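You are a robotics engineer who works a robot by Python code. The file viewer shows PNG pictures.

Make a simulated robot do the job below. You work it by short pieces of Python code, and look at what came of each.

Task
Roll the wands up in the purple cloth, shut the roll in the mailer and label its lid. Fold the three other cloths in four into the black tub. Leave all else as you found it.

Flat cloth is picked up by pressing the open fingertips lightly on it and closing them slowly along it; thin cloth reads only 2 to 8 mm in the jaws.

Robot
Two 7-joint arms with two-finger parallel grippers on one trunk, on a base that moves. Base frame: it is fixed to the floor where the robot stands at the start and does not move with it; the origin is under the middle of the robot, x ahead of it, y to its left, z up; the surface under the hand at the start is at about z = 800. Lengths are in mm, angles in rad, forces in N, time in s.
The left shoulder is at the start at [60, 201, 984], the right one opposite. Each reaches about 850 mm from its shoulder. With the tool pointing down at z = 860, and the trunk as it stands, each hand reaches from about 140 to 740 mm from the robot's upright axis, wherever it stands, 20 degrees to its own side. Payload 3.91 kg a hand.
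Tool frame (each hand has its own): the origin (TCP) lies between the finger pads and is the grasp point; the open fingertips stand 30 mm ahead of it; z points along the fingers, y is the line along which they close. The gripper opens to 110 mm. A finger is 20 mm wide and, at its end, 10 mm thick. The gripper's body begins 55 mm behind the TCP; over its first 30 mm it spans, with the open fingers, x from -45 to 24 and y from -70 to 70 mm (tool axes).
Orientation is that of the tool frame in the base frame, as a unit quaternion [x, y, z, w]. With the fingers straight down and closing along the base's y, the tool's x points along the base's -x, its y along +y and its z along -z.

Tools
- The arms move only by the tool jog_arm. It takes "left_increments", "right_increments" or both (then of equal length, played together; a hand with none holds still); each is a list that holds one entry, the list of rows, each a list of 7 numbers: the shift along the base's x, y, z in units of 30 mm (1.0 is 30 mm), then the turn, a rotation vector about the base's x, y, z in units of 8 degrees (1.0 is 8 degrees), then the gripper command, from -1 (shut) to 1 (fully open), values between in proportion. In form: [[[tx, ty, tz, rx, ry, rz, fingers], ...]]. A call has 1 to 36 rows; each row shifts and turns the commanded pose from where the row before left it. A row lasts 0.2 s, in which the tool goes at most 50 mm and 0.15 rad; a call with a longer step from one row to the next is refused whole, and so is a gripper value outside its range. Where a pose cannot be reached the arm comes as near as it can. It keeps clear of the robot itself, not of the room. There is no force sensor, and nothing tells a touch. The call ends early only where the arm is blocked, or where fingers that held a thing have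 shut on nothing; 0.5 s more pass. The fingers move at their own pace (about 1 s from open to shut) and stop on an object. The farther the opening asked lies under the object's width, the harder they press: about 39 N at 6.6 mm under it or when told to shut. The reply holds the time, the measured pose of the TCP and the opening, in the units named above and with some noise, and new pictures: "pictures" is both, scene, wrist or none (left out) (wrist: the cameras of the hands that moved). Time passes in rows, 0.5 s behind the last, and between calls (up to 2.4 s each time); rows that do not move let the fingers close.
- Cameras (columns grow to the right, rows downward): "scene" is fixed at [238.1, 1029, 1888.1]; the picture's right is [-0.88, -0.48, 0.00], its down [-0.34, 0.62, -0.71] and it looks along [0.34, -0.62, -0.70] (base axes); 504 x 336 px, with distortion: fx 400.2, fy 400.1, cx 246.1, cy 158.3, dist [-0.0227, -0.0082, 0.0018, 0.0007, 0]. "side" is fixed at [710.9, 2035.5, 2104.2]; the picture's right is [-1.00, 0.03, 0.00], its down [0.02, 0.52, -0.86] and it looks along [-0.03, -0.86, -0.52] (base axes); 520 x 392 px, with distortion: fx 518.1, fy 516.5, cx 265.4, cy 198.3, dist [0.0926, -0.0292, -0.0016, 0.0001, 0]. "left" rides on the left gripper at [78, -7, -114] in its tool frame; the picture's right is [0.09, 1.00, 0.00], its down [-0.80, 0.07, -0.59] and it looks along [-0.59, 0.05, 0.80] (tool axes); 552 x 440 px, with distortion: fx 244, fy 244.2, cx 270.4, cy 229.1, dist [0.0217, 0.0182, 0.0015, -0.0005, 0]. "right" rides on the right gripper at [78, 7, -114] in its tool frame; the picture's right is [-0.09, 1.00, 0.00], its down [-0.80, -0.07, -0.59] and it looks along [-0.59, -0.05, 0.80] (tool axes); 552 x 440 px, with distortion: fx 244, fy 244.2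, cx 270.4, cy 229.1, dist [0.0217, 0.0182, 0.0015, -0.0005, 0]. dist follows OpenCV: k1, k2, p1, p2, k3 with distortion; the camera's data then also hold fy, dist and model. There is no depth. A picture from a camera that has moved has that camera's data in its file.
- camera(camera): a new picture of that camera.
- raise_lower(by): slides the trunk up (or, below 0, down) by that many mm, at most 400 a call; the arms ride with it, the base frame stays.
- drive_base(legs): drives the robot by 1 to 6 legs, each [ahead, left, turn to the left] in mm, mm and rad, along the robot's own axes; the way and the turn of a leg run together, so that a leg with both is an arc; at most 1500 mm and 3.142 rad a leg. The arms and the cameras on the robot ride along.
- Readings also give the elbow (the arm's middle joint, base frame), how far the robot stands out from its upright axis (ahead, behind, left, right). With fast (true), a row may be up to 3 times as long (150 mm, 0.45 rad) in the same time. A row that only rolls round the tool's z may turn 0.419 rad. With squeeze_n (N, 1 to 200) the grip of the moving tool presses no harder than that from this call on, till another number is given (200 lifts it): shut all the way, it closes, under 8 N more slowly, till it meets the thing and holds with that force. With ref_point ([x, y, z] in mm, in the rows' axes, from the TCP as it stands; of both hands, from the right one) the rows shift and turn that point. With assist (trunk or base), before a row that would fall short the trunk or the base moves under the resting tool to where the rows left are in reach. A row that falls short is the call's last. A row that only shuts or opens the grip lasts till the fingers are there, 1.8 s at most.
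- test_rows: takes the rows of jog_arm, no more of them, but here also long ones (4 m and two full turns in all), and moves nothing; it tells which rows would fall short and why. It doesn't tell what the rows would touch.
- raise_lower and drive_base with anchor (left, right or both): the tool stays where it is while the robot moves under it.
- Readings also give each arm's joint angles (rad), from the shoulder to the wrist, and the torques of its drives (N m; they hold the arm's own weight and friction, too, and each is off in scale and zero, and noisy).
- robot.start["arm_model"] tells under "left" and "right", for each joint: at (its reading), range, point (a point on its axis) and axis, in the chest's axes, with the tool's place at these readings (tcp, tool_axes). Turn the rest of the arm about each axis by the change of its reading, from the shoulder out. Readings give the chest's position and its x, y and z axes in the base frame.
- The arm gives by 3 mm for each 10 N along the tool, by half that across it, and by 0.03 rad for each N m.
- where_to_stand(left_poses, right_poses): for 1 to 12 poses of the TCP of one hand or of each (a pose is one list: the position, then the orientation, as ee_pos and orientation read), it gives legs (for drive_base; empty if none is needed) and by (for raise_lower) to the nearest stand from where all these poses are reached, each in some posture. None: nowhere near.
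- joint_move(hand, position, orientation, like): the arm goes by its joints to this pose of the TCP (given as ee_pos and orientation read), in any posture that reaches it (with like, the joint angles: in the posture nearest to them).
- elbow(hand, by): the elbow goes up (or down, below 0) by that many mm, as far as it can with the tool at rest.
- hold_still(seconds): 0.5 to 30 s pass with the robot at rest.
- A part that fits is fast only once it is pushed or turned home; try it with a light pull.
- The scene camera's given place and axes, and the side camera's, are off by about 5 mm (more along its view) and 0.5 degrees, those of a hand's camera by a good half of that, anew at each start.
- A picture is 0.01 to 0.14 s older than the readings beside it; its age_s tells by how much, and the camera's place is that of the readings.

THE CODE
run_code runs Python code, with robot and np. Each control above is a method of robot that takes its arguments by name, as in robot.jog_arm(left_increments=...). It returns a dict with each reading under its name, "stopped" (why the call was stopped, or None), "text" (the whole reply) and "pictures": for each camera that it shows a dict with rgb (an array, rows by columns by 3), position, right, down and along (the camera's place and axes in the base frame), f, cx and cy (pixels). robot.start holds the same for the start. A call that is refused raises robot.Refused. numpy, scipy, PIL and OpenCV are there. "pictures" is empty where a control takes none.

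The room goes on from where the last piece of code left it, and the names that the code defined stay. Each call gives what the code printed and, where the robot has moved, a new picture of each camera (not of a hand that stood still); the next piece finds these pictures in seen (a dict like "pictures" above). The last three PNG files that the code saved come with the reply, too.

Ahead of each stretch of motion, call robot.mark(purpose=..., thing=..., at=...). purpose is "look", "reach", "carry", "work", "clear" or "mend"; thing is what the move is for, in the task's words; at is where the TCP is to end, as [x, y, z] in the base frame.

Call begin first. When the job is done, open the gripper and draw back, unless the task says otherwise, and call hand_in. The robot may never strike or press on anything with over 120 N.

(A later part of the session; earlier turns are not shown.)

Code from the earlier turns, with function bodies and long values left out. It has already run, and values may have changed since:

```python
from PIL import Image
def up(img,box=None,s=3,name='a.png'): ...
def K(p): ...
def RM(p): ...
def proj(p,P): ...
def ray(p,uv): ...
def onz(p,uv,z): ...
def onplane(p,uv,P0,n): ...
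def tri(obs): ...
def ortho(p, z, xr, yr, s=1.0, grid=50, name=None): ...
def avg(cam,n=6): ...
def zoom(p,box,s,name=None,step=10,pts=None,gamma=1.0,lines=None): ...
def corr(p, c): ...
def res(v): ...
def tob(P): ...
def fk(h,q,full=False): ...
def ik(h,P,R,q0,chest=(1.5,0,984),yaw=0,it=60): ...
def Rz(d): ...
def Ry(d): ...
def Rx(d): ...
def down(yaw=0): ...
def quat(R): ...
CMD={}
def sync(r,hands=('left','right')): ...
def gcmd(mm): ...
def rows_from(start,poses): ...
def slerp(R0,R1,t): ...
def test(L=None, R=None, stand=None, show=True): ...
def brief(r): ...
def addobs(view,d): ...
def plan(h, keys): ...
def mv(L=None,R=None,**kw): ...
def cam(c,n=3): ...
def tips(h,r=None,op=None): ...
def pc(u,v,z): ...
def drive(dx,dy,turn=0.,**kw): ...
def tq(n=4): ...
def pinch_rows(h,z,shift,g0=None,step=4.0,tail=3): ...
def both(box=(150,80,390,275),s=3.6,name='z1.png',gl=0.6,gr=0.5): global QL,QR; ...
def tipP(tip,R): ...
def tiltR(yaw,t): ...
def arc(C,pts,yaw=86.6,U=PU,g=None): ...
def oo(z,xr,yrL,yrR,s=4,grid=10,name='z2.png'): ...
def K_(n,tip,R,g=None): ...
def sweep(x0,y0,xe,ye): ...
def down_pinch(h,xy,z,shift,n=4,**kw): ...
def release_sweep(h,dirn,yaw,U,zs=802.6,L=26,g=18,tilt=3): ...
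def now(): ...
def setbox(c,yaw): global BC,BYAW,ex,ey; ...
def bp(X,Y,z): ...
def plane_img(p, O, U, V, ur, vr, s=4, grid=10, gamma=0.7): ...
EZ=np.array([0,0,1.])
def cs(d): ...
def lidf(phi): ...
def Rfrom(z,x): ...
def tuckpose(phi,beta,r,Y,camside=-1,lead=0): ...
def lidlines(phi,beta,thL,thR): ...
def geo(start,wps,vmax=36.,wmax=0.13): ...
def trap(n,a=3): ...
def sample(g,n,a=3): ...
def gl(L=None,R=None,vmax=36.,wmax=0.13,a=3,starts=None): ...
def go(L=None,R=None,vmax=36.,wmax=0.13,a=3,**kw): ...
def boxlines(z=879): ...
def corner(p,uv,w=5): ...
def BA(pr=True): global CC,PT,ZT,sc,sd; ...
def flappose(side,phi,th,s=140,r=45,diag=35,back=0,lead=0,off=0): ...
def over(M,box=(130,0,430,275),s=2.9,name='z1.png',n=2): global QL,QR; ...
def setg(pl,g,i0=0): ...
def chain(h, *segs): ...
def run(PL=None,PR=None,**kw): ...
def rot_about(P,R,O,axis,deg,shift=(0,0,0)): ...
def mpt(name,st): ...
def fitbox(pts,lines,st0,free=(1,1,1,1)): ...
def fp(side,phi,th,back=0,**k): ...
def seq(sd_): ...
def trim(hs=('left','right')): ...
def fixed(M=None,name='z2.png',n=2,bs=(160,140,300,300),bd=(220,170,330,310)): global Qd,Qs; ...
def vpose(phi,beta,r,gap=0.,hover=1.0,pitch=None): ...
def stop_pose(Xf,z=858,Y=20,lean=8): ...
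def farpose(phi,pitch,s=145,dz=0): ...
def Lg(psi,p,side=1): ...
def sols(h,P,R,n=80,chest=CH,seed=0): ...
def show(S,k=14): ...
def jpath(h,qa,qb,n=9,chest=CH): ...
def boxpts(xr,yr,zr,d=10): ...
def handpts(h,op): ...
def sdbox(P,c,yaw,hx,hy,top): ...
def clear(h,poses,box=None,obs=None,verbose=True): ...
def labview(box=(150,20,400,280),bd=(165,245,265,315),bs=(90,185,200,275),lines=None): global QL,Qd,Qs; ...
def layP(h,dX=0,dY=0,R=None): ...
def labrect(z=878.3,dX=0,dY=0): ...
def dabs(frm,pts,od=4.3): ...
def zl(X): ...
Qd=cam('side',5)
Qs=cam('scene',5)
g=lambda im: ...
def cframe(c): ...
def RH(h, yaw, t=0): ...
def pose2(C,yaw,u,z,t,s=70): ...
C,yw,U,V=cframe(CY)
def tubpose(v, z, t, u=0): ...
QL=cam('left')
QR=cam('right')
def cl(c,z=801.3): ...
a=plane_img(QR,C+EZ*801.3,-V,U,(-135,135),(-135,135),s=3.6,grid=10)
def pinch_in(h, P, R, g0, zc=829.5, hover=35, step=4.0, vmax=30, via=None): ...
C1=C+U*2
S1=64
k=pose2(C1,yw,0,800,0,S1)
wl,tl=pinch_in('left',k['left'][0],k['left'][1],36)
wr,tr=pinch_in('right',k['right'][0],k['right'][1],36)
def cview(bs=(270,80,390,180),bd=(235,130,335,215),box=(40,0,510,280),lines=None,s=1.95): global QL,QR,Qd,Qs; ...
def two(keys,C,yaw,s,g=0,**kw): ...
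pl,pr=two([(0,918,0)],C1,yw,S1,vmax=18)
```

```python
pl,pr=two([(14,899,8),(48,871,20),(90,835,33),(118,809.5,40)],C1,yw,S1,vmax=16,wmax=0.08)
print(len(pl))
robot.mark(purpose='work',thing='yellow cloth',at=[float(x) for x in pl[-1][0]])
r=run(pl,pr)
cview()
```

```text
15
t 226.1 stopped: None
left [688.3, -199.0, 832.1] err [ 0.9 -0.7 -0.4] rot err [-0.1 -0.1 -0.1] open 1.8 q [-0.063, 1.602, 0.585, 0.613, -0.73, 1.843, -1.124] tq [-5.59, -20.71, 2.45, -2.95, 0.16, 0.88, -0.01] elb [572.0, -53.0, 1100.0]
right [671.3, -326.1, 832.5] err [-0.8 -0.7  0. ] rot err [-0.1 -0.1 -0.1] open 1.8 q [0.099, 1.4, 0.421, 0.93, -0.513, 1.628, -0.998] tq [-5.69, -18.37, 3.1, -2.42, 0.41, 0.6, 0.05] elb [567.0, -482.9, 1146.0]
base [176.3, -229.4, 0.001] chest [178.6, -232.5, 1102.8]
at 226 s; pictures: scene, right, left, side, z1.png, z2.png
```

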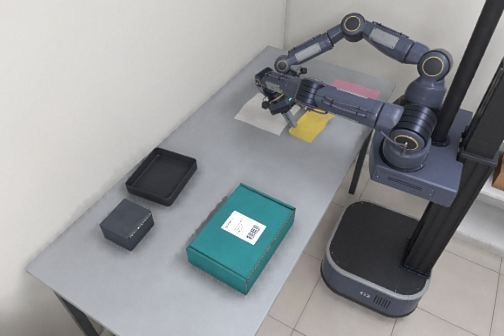

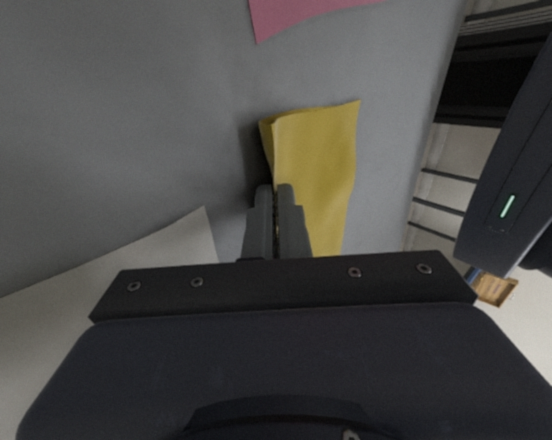

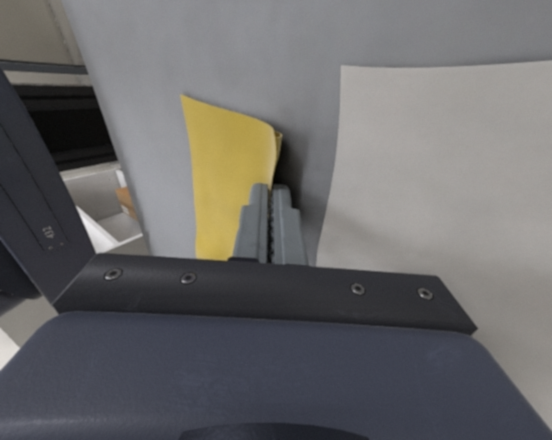

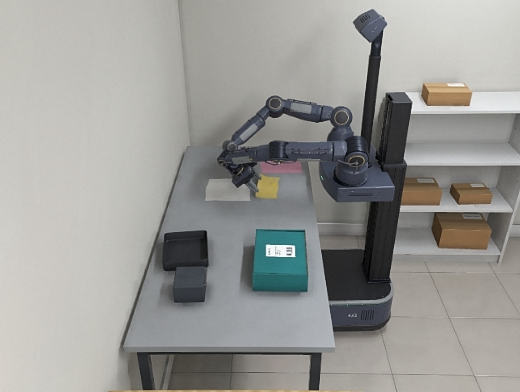

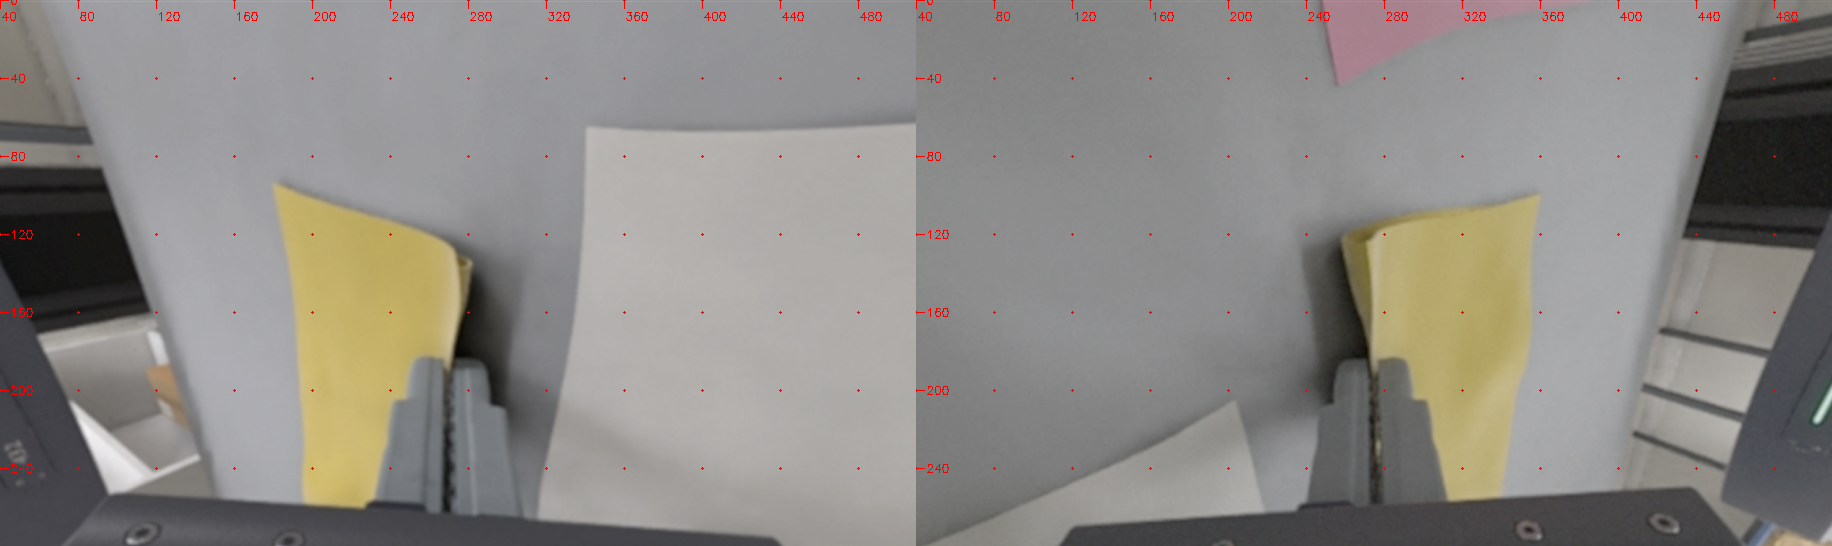

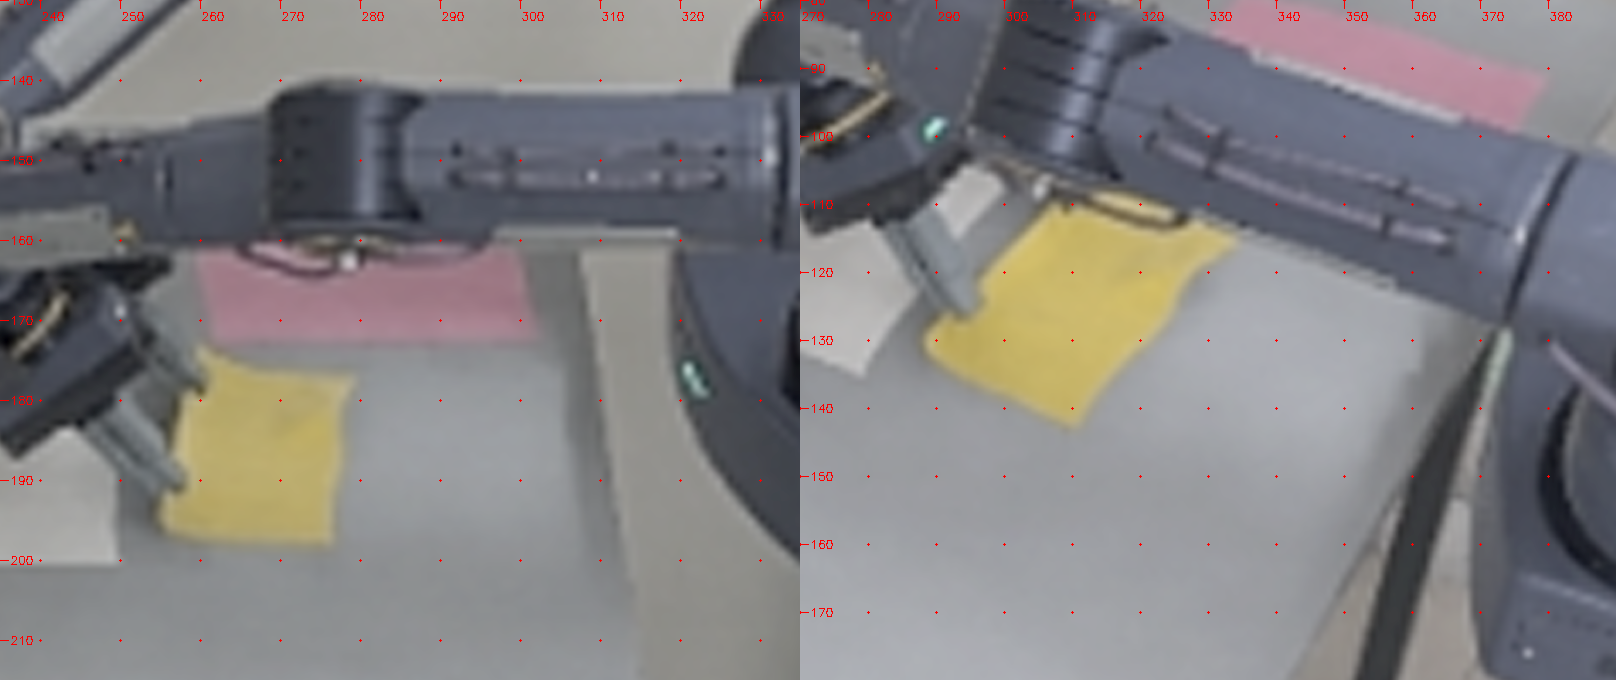

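```python
def release2(C,yaw,s,ue,sg=1):
    # keys: rows,u,z,tilt,grip
    K=[(1,0,809.6,40,15),(2,1,814,39,15),(2,12,811.5,25,15),(2,23,807,9,15),(2,36,807,2,15)]
    o={}
    for h in('left','right'):
        o[h]=[(n,)+pose2(C,yaw,ue+sg*du,z,sg*t,s)[h]+(g,) for n,du,z,t,g in K]
    return o
o=release2(C1,yw,S1,118)
Ch=C1+U*76
Rl2=down(yw)
PRw=np.array([615,-480,965.])
kl=o['left']+[(3,pose2(C1,yw,158,835,0,S1)['left'][0],RH('left',yw+8),24),(5,np.r_[(Ch+U*45+V*30)[:2],915],down(yw-45),36),(6,np.r_[Ch[:2],925],Rl2,40)]
kr=o['right']+[(3,pose2(C1,yw,158,838,0,S1+10)['right'][0],RH('right',yw),24),(5,np.array([655,-425,935.]),down(86),36),(6,PRw,down(88),36)]
pl=plan('left',kl); pr=plan('right',kr)
run(pl,pr,dry=True)
```

```text
left rows 23 max step 17.2 0.171
right rows 23 max step 28.0 0.151
every row is in reach
at 226 s; pictures: scene, side
```

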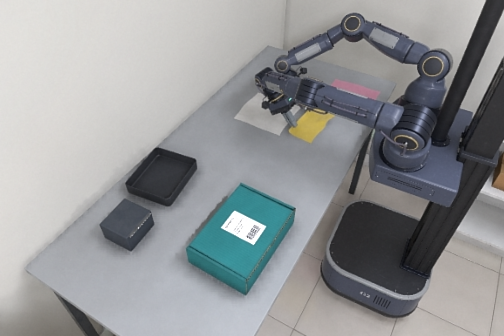

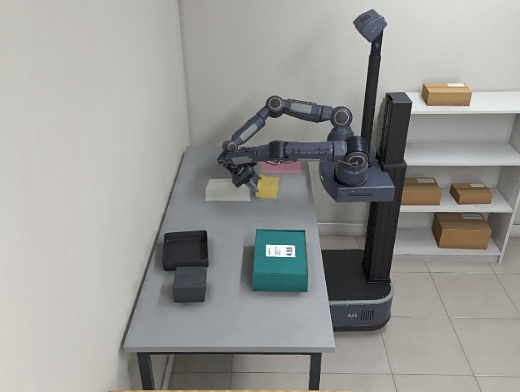

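```python
def release2(C,yaw,s,ue,sg=1):
    K=[(1,0,809.6,40,15),(2,1,814,39,15),(3,12,811.5,24,15),(2,23,807,10,15),(2,36,807,2,15)]
    return {h:[(n,)+pose2(C,yaw,ue+sg*du,z,sg*t,s)[h]+(g,) for n,du,z,t,g in K] for h in('left','right')}
o=release2(C1,yw,S1,118)
kl=o['left']+[(3,pose2(C1,yw,158,835,0,S1)['left'][0],RH('left',yw+10),24),(6,np.r_[(Ch+U*40+V*28)[:2],915],down(yw-40),36),(7,np.r_[Ch[:2],925],Rl2,40)]
kr=o['right']+[(3,pose2(C1,yw,158,838,0,S1+10)['right'][0],RH('right',yw),24),(5,np.array([655,-425,935.]),down(86),36),(6,PRw,down(88),36)]
pl=plan('left',kl); pr=plan('right',kr)
robot.mark(purpose='clear',thing='yellow cloth',at=[float(x) for x in pl[-1][0]])
r=run(pl,pr)
cview(bs=(260,80,380,180))
a=plane_img(QL,Ch+EZ*803,-V,U,(-135,135),(-90,90),s=3.6,grid=10); Image.fromarray(a).save('z3.png')
```

```text
t 232.6 stopped: None
left [619.0, -255.5, 924.6] err [ 0.1 -1.  -0.4] rot err [0.1 0.3 0.1] open 38.9 q [-0.283, 0.948, 0.347, 1.635, -0.75, 0.941, 0.956] tq [-4.12, -15.94, 2.89, -3.88, 0.0, -0.01, -0.02] elb [498.0, -34.0, 1315.0]
right [614.5, -480.9, 965.0] err [-0.5 -0.9  0. ] rot err [ 0.3 -0.   0.1] open 35.5 q [0.391, 0.511, 0.424, 1.876, -0.712, 0.922, -1.072] tq [-3.38, -11.67, 2.97, -3.21, 0.1, -0.06, 0.06] elb [389.0, -593.0, 1359.0]
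base [176.3, -229.4, 0.001] chest [177.5, -233.0, 1103.4]
at 233 s; pictures: scene, right, left, side, z1.png, z2.png, z3.png
```

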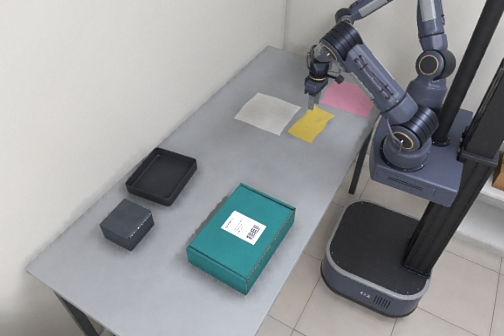

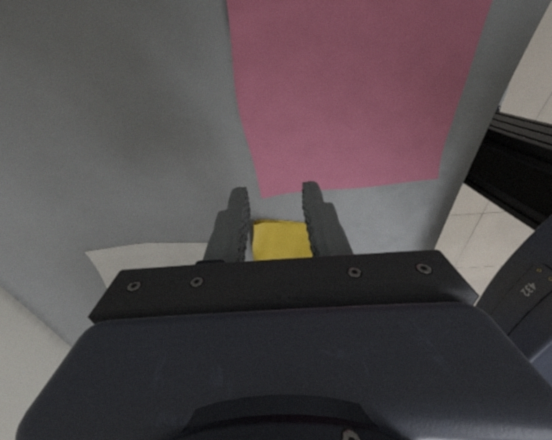

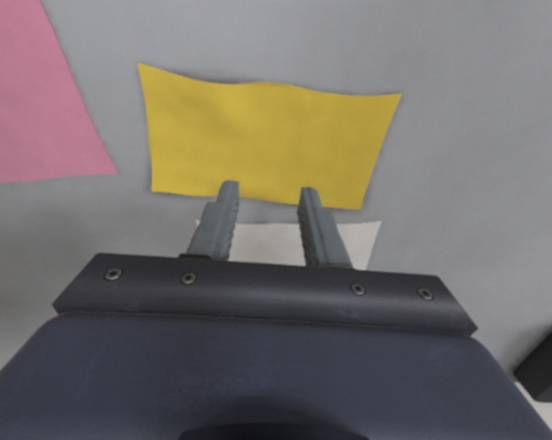

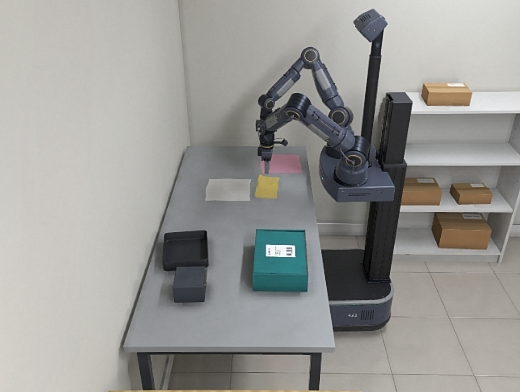

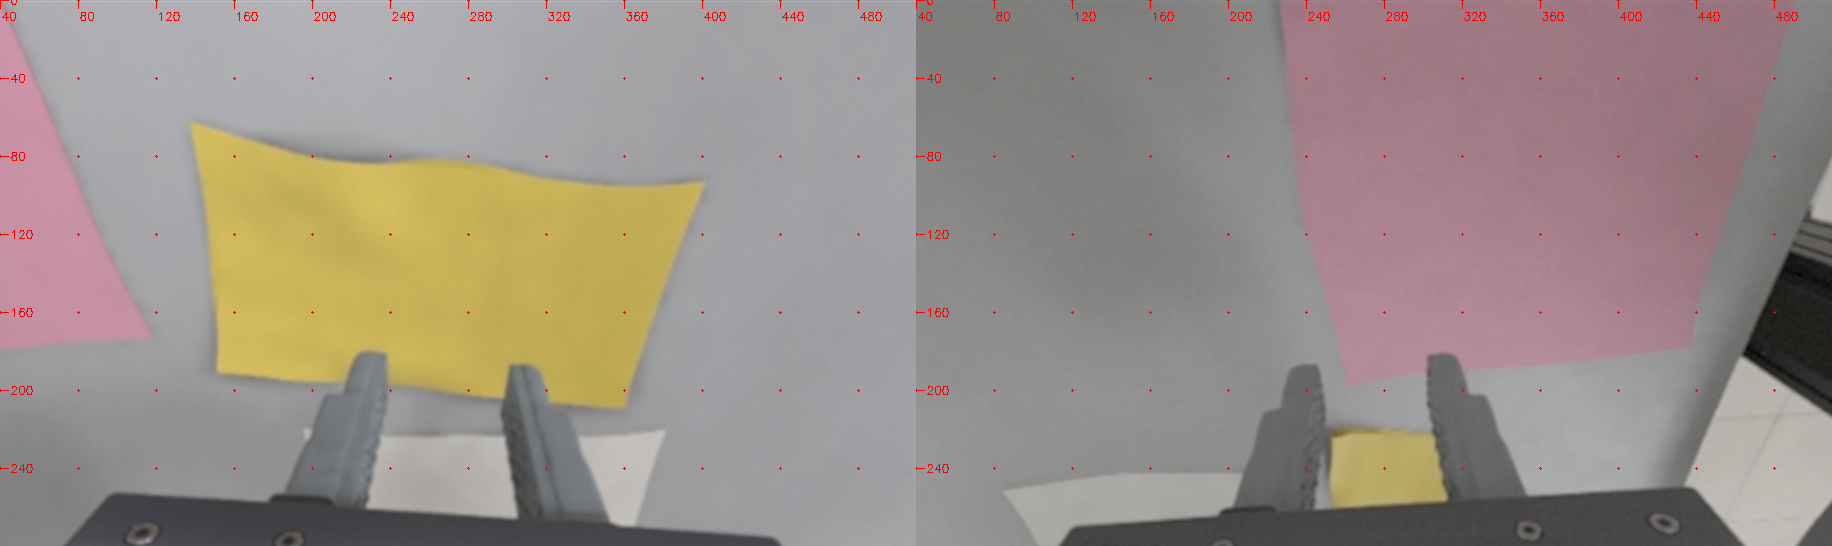

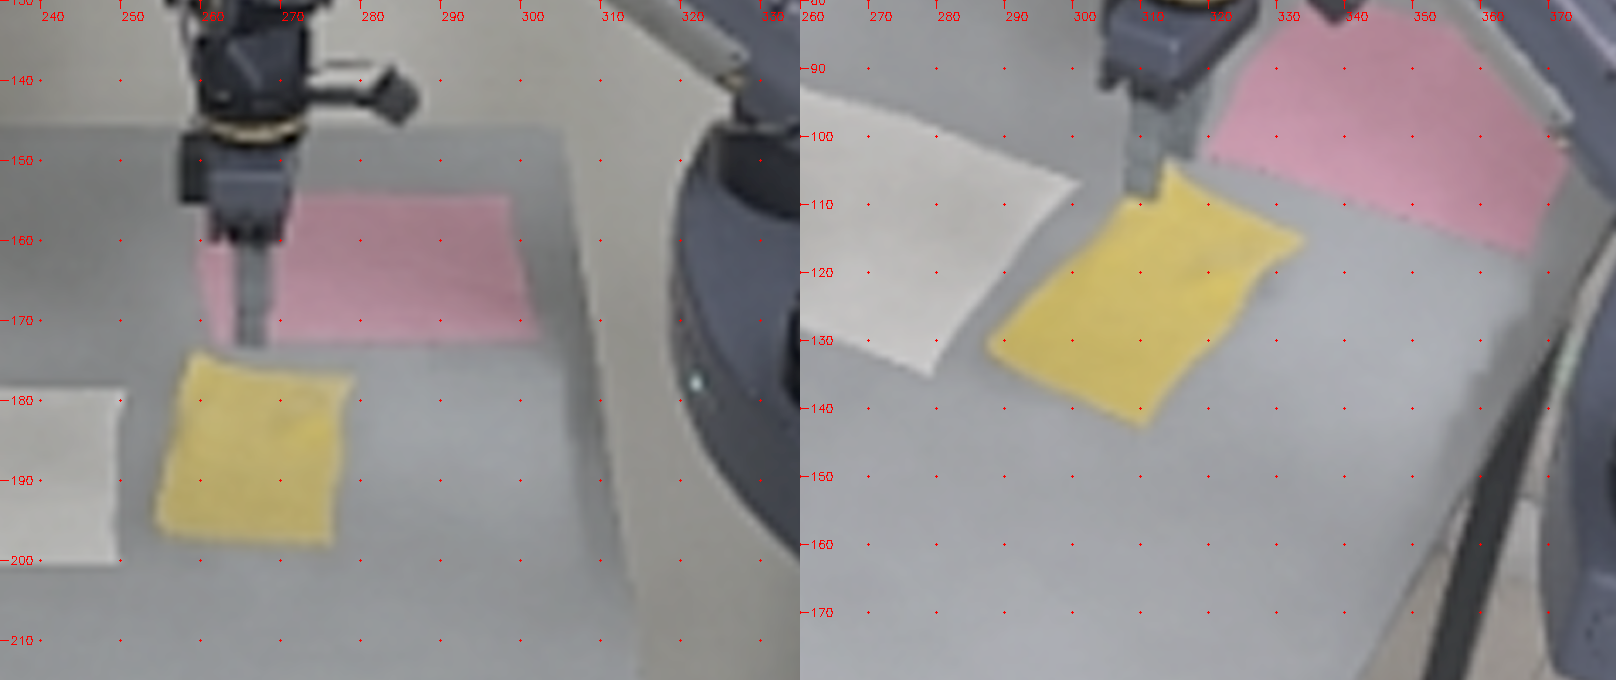

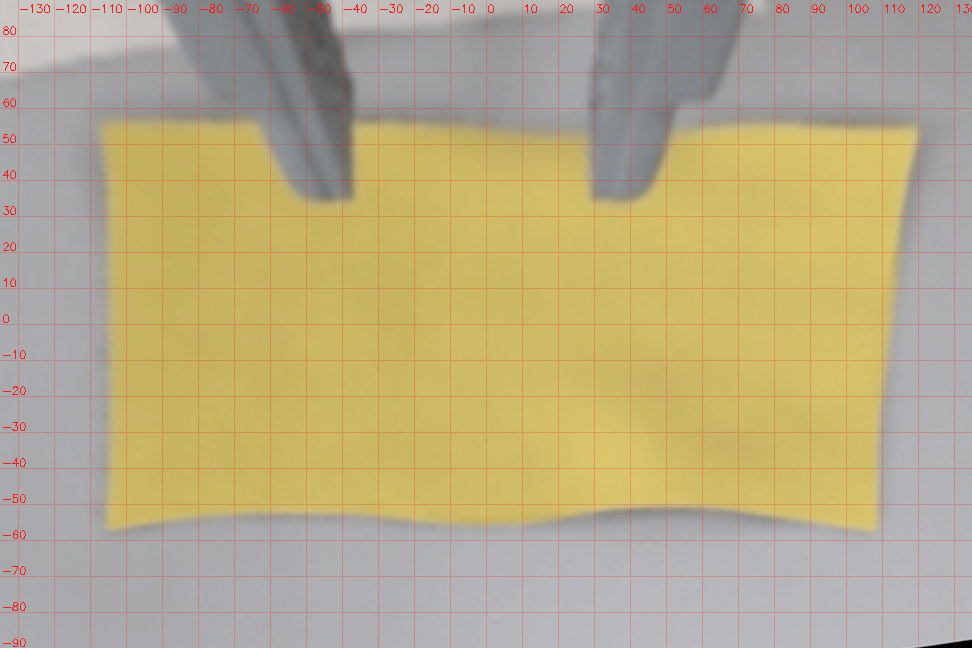

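```python
C2=Ch-V*2.5+U*1
wl,tl=pinch_in('left',C2,Rl2,40,zc=830.3)
pl,_=gl(L=wl,vmax=26)
robot.mark(purpose='reach',thing='yellow cloth',at=[float(x) for x in tl[-1][0]])
r=run(pl+tl,None,squeeze_n=25)
cview(bs=(260,80,380,180))
```

```text
t 238.5 stopped: None
left [619.9, -257.9, 831.9] err [ 0.3 -0.8  1.6] rot err [-0.1 -0.1 -0.1] open 1.8 q [-0.281, 1.141, 0.251, 1.616, -0.867, 0.752, 1.03] tq [-3.98, -15.0, 2.24, -1.72, 0.14, 0.05, 0.02] elb [530.0, -62.0, 1265.0]
right [614.8, -480.8, 965.1] err [-0.2 -0.8  0.1] rot err [ 0.3 -0.   0.1] open 35.5 q [0.391, 0.513, 0.424, 1.874, -0.714, 0.922, -1.072] tq [-3.11, -12.4, 2.83, -3.46, 0.11, -0.12, 0.0] elb [390.0, -593.0, 1359.0]
base [176.3, -229.4, 0.001] chest [177.5, -233.1, 1103.9]
at 239 s; pictures: scene, left, side, z1.png, z2.png
```

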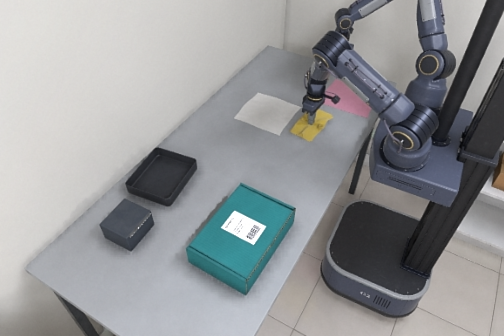

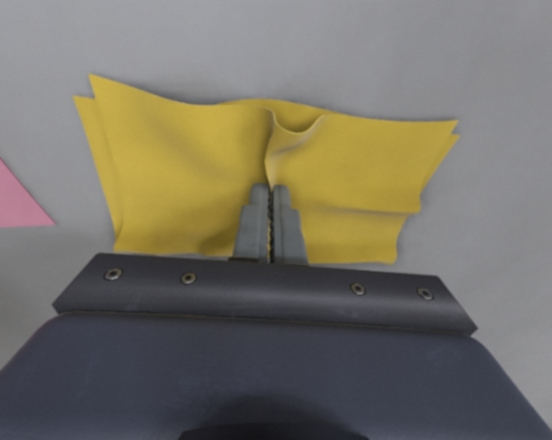

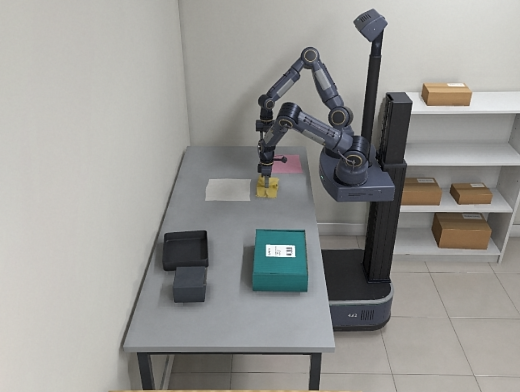

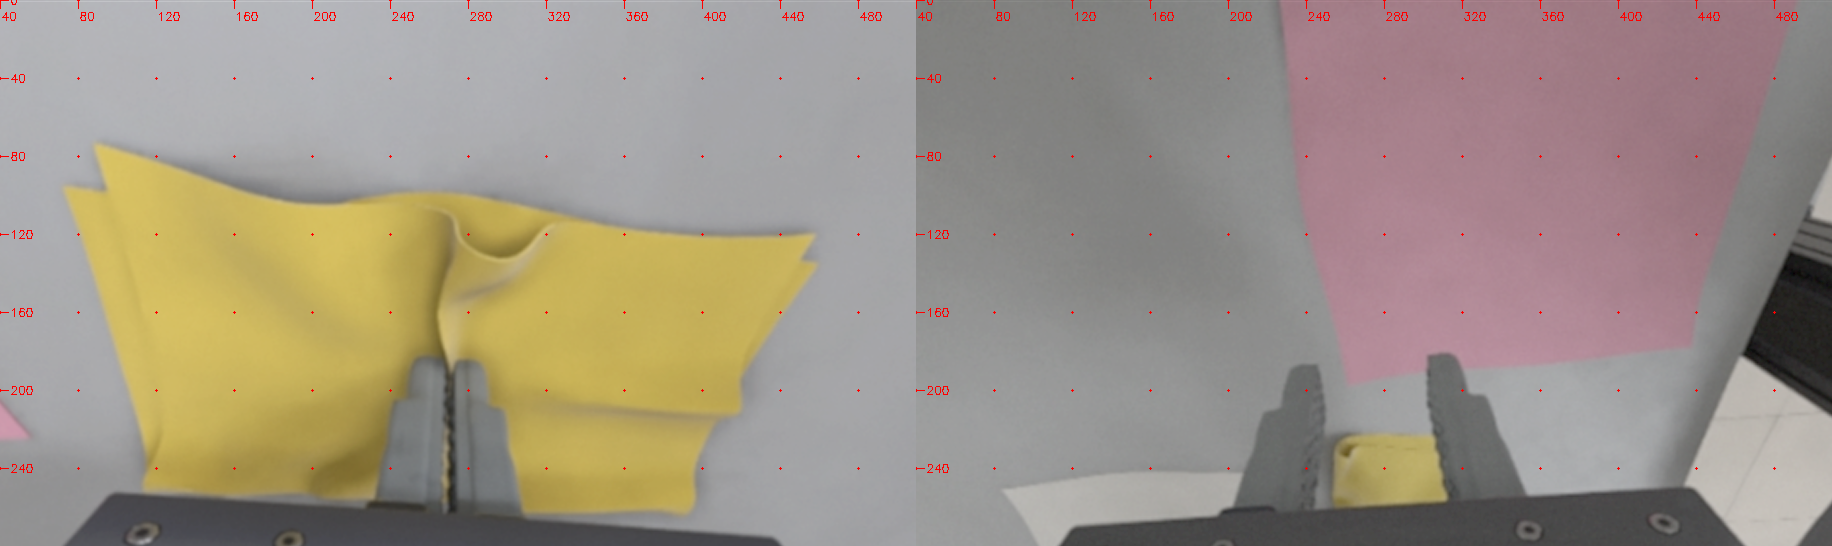

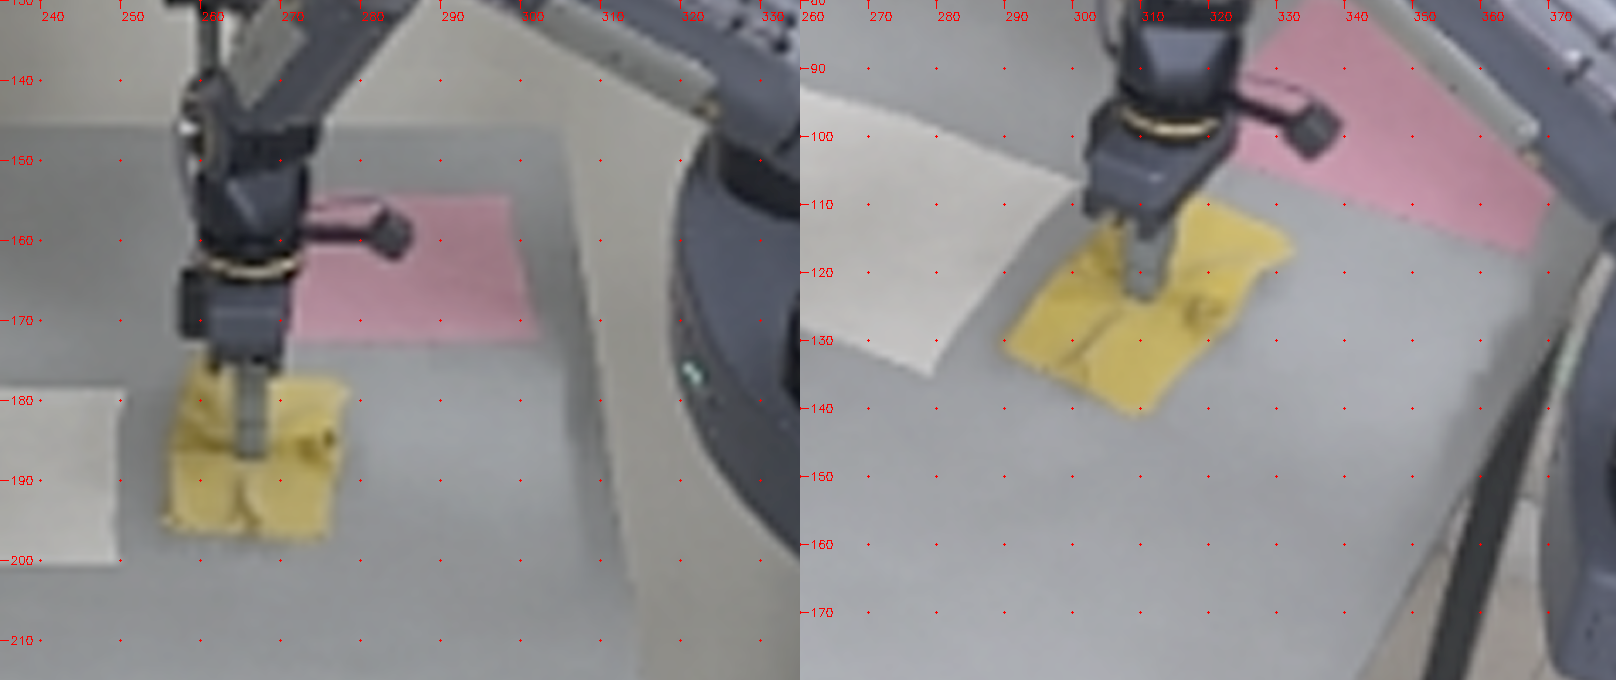

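```python
QL=cam('left',4)
a=plane_img(QL,Ch+EZ*802.5,-V,U,(-135,135),(-90,90),s=5,grid=10,gamma=1.0); Image.fromarray(a).save('z3.png')
Qd=cam('side',8); Qs=cam('scene',8); QR=cam('right',4)
Image.fromarray(np.hstack([zoom(Qd,(248,170,288,205),18,gamma=1.1),zoom(Qs,(283,100,338,147),630/47,gamma=1.1)])).save('z2.png')
zoom(QL,(180,80,380,270),5,'z1.png',gamma=1.2)
```

```text
at 239 s; pictures: z3.png, z2.png, z1.png
```

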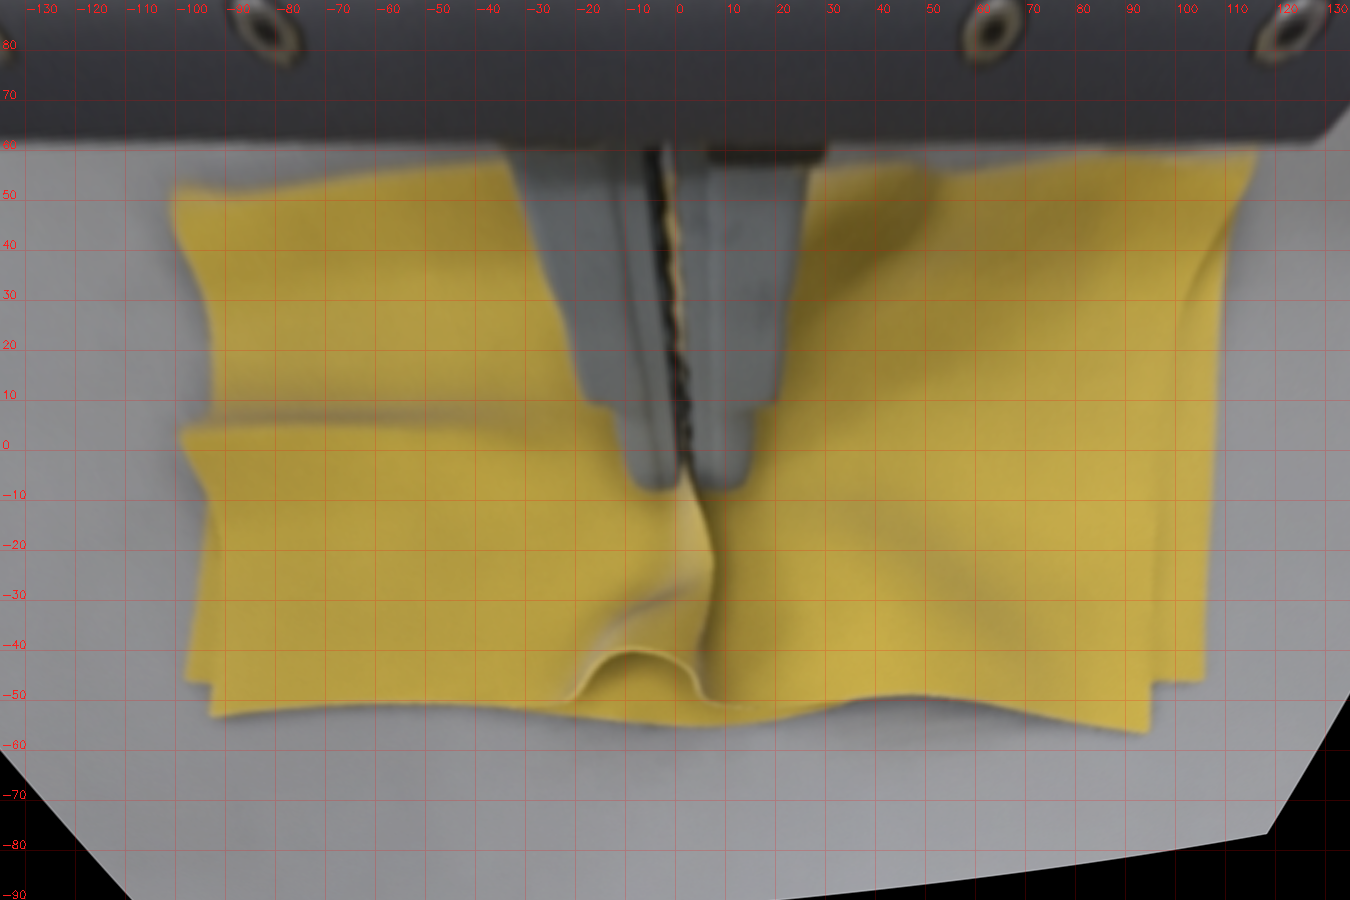

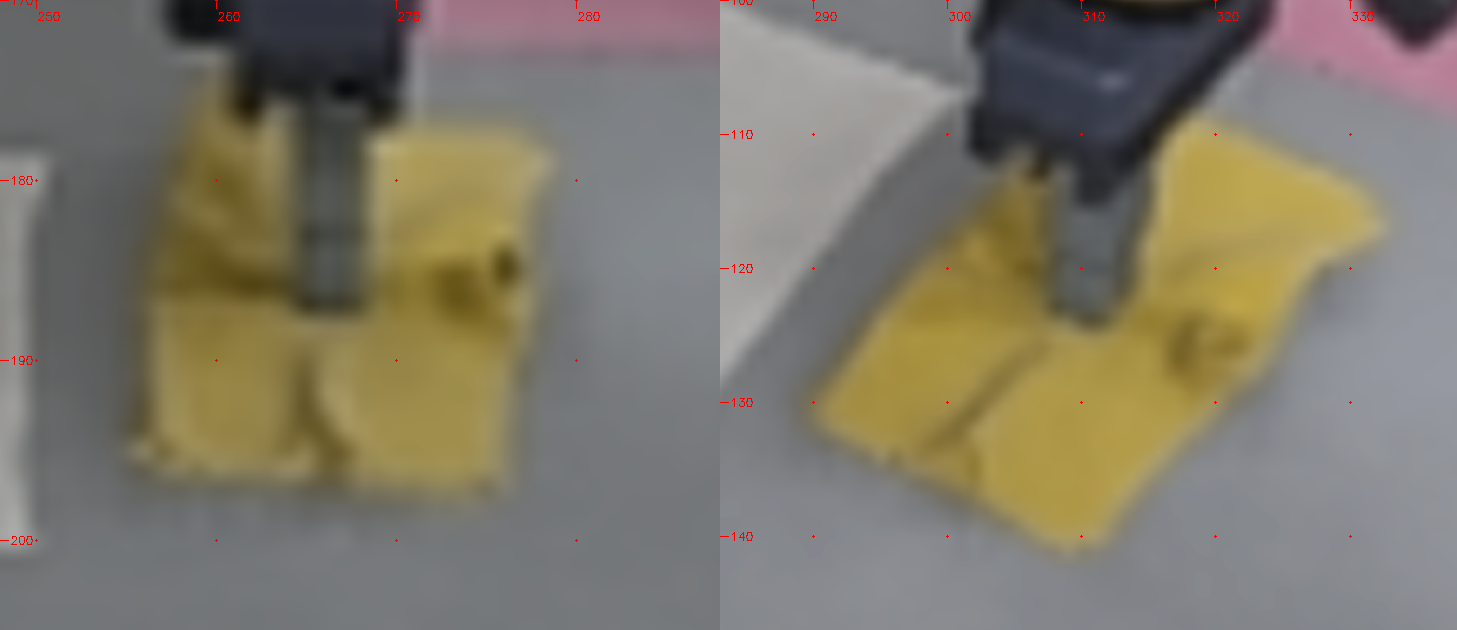

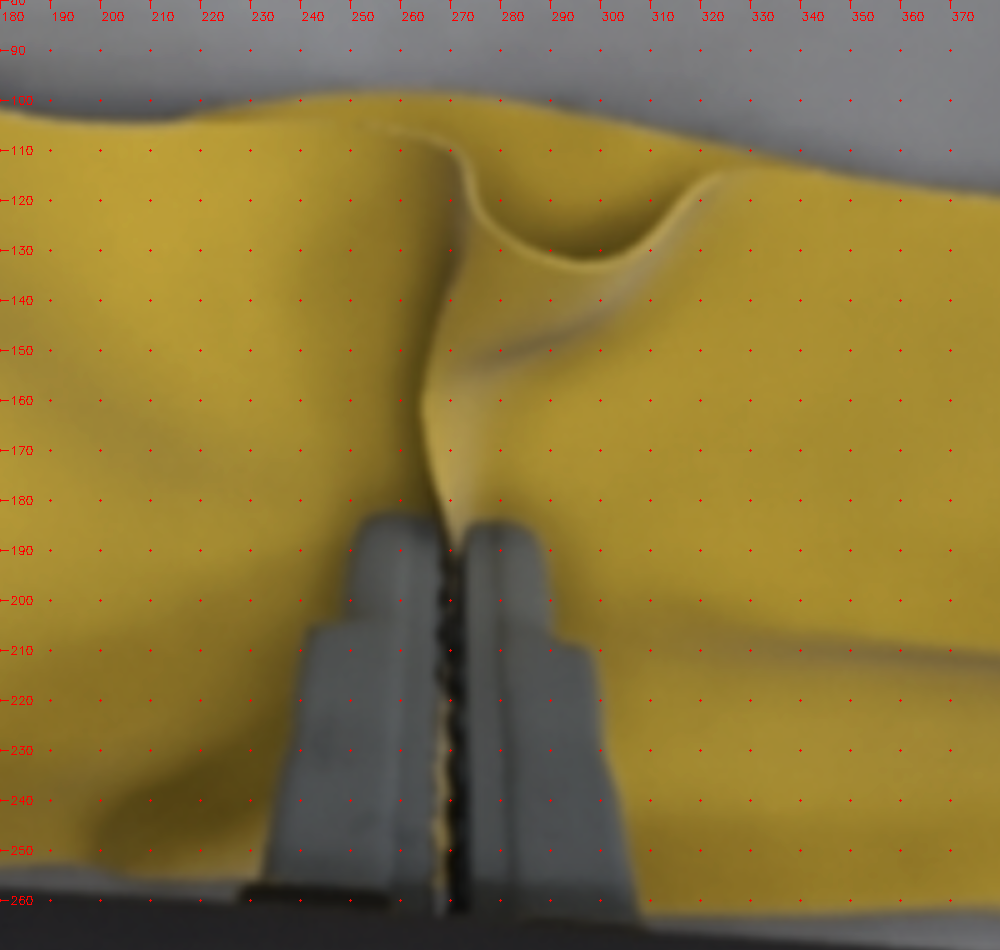

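```python
P0=CMD['left'][0].copy()
robot.mark(purpose='work',thing='yellow cloth',at=[float(x) for x in P0+[0,0,27]])
r=mv(L=[(4,P0+[0,0,27],None,0)])
def look2(O,bd=(248,165,288,205),bs=(283,95,338,147)):
    global QL,Qd,Qs
    QL=cam('left',3); Qd=cam('side',6); Qs=cam('scene',6)
    a=plane_img(QL,O+EZ*802.5,-V,U,(-135,135),(-90,90),s=4.5,grid=10,gamma=1.0); Image.fromarray(a).save('z3.png')
    Image.fromarray(np.hstack([zoom(Qd,bd,640/(bd[3]-bd[1]),gamma=1.0),zoom(Qs,bs,640/(bs[3]-bs[1]),gamma=1.0)])).save('z2.png')
look2(Ch)
```

```text
t 239.8 stopped: None
left [620.1, -257.8, 857.0] err [ 0.5 -0.7 -0.3] rot err [ 0.   0.1 -0.1] open 1.8 q [-0.283, 1.087, 0.276, 1.625, -0.833, 0.801, 1.007] tq [-4.31, -16.62, 2.75, -3.17, 0.02, -0.08, 0.09] elb [522.0, -55.0, 1280.0]
right [614.8, -480.8, 965.1] err [-0.2 -0.8  0.1] rot err [ 0.3 -0.   0.1] open 35.5 q [0.391, 0.513, 0.424, 1.874, -0.714, 0.922, -1.072] tq [-3.24, -12.02, 2.62, -3.57, 0.1, -0.12, 0.02] elb [390.0, -593.0, 1359.0]
base [176.3, -229.4, 0.001] chest [177.6, -233.1, 1103.8]
at 240 s; pictures: scene, left, side, z3.png, z2.png
```

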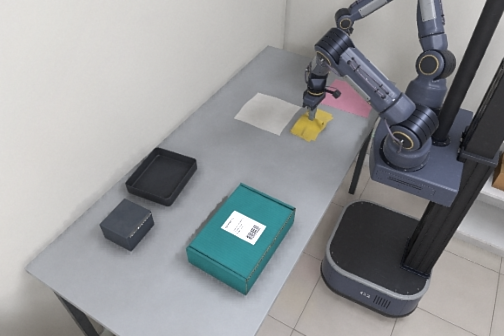

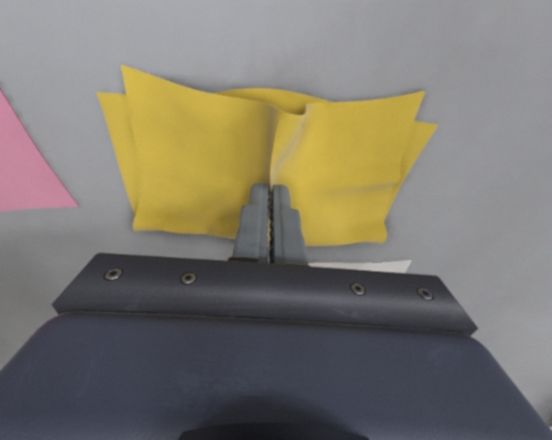

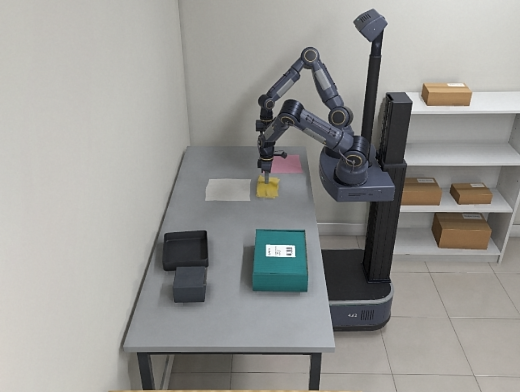

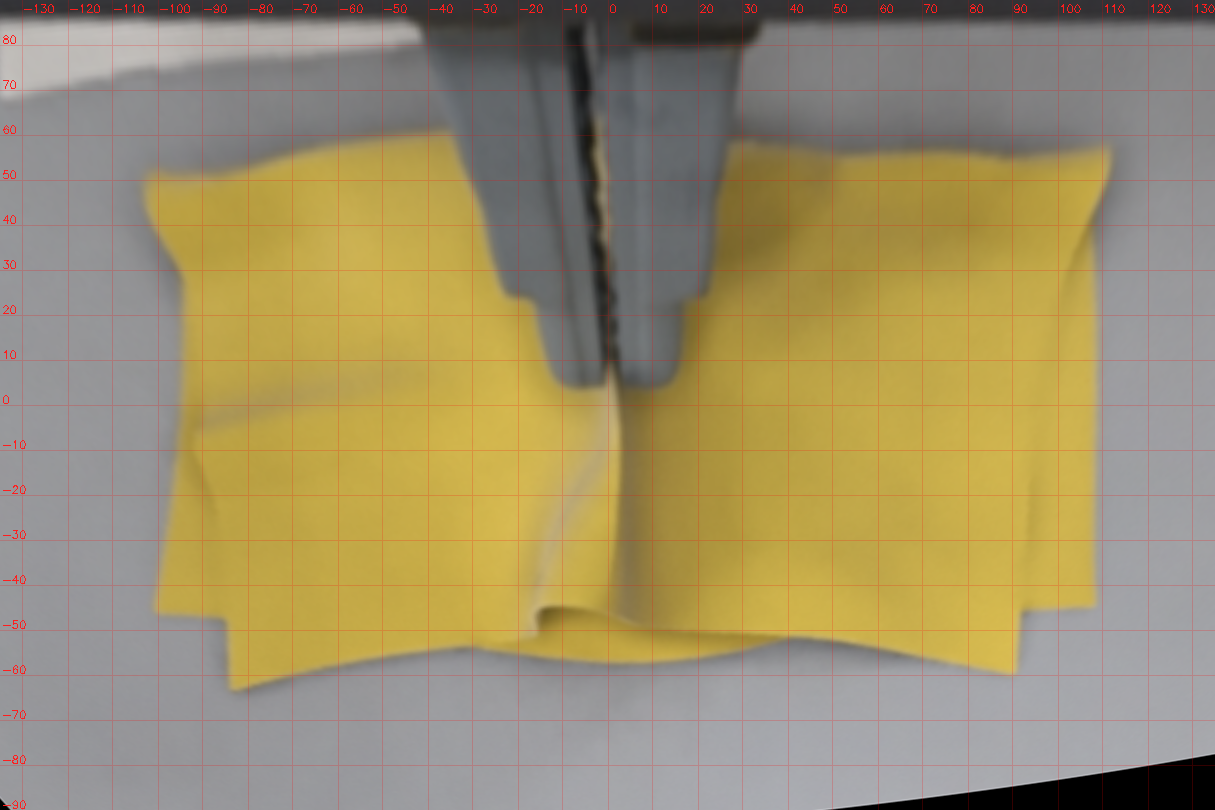

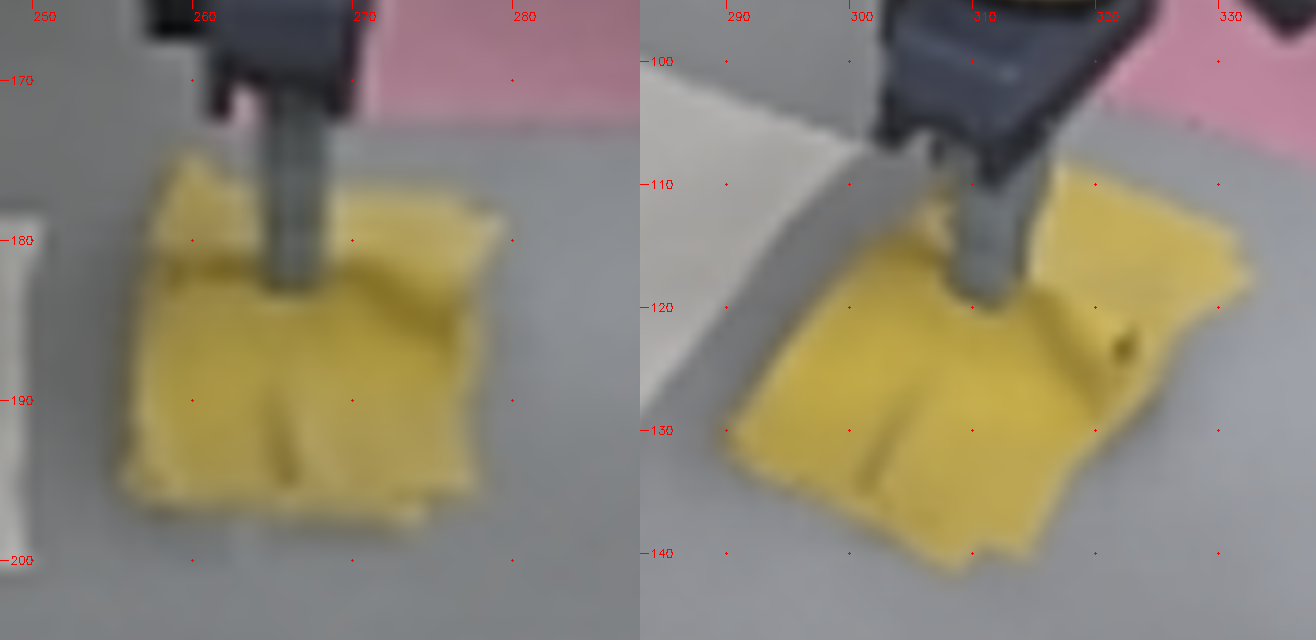

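```python
Pz=np.r_[C2[:2],830.6]
Pc=np.r_[(Ch-V*2.5+U*55)[:2],852]
pl=plan('left',[(4,Pz+[0,0,1.2],None,0),(1,Pz,None,0)])
pl+=[(Pz+[0,0,1e-3*(i%2)],Rl2,g) for i,g in enumerate([13,19,25,31,37,43,48,48,48])]
old=CMD['left']; CMD['left']=list(pl[-1]); pl+=plan('left',[(2,Pz+[0,0,12],None,48),(4,Pc,None,80)]); CMD['left']=old
robot.mark(purpose='mend',thing='yellow cloth',at=[float(x) for x in Pc])
r=run(pl,None)
look2(Ch)
```

```text
t 244.4 stopped: None
left [673.1, -264.1, 851.3] err [-0.1 -0.5 -0.7] rot err [ 0.1  0.3 -0. ] open 79.4 q [-0.246, 1.183, 0.305, 1.4, -0.805, 0.911, 0.876] tq [-5.04, -19.09, 2.93, -3.29, 0.01, -0.04, 0.06] elb [538.0, -57.0, 1250.0]
right [614.8, -480.7, 965.1] err [-0.2 -0.7  0.1] rot err [ 0.3 -0.   0.1] open 35.5 q [0.391, 0.511, 0.424, 1.874, -0.712, 0.922, -1.072] tq [-3.07, -12.22, 2.84, -3.44, 0.14, -0.12, 0.0] elb [389.0, -593.0, 1359.0]
base [176.3, -229.4, 0.001] chest [177.7, -233.1, 1103.5]
at 244 s; pictures: scene, left, side, z3.png, z2.png
```

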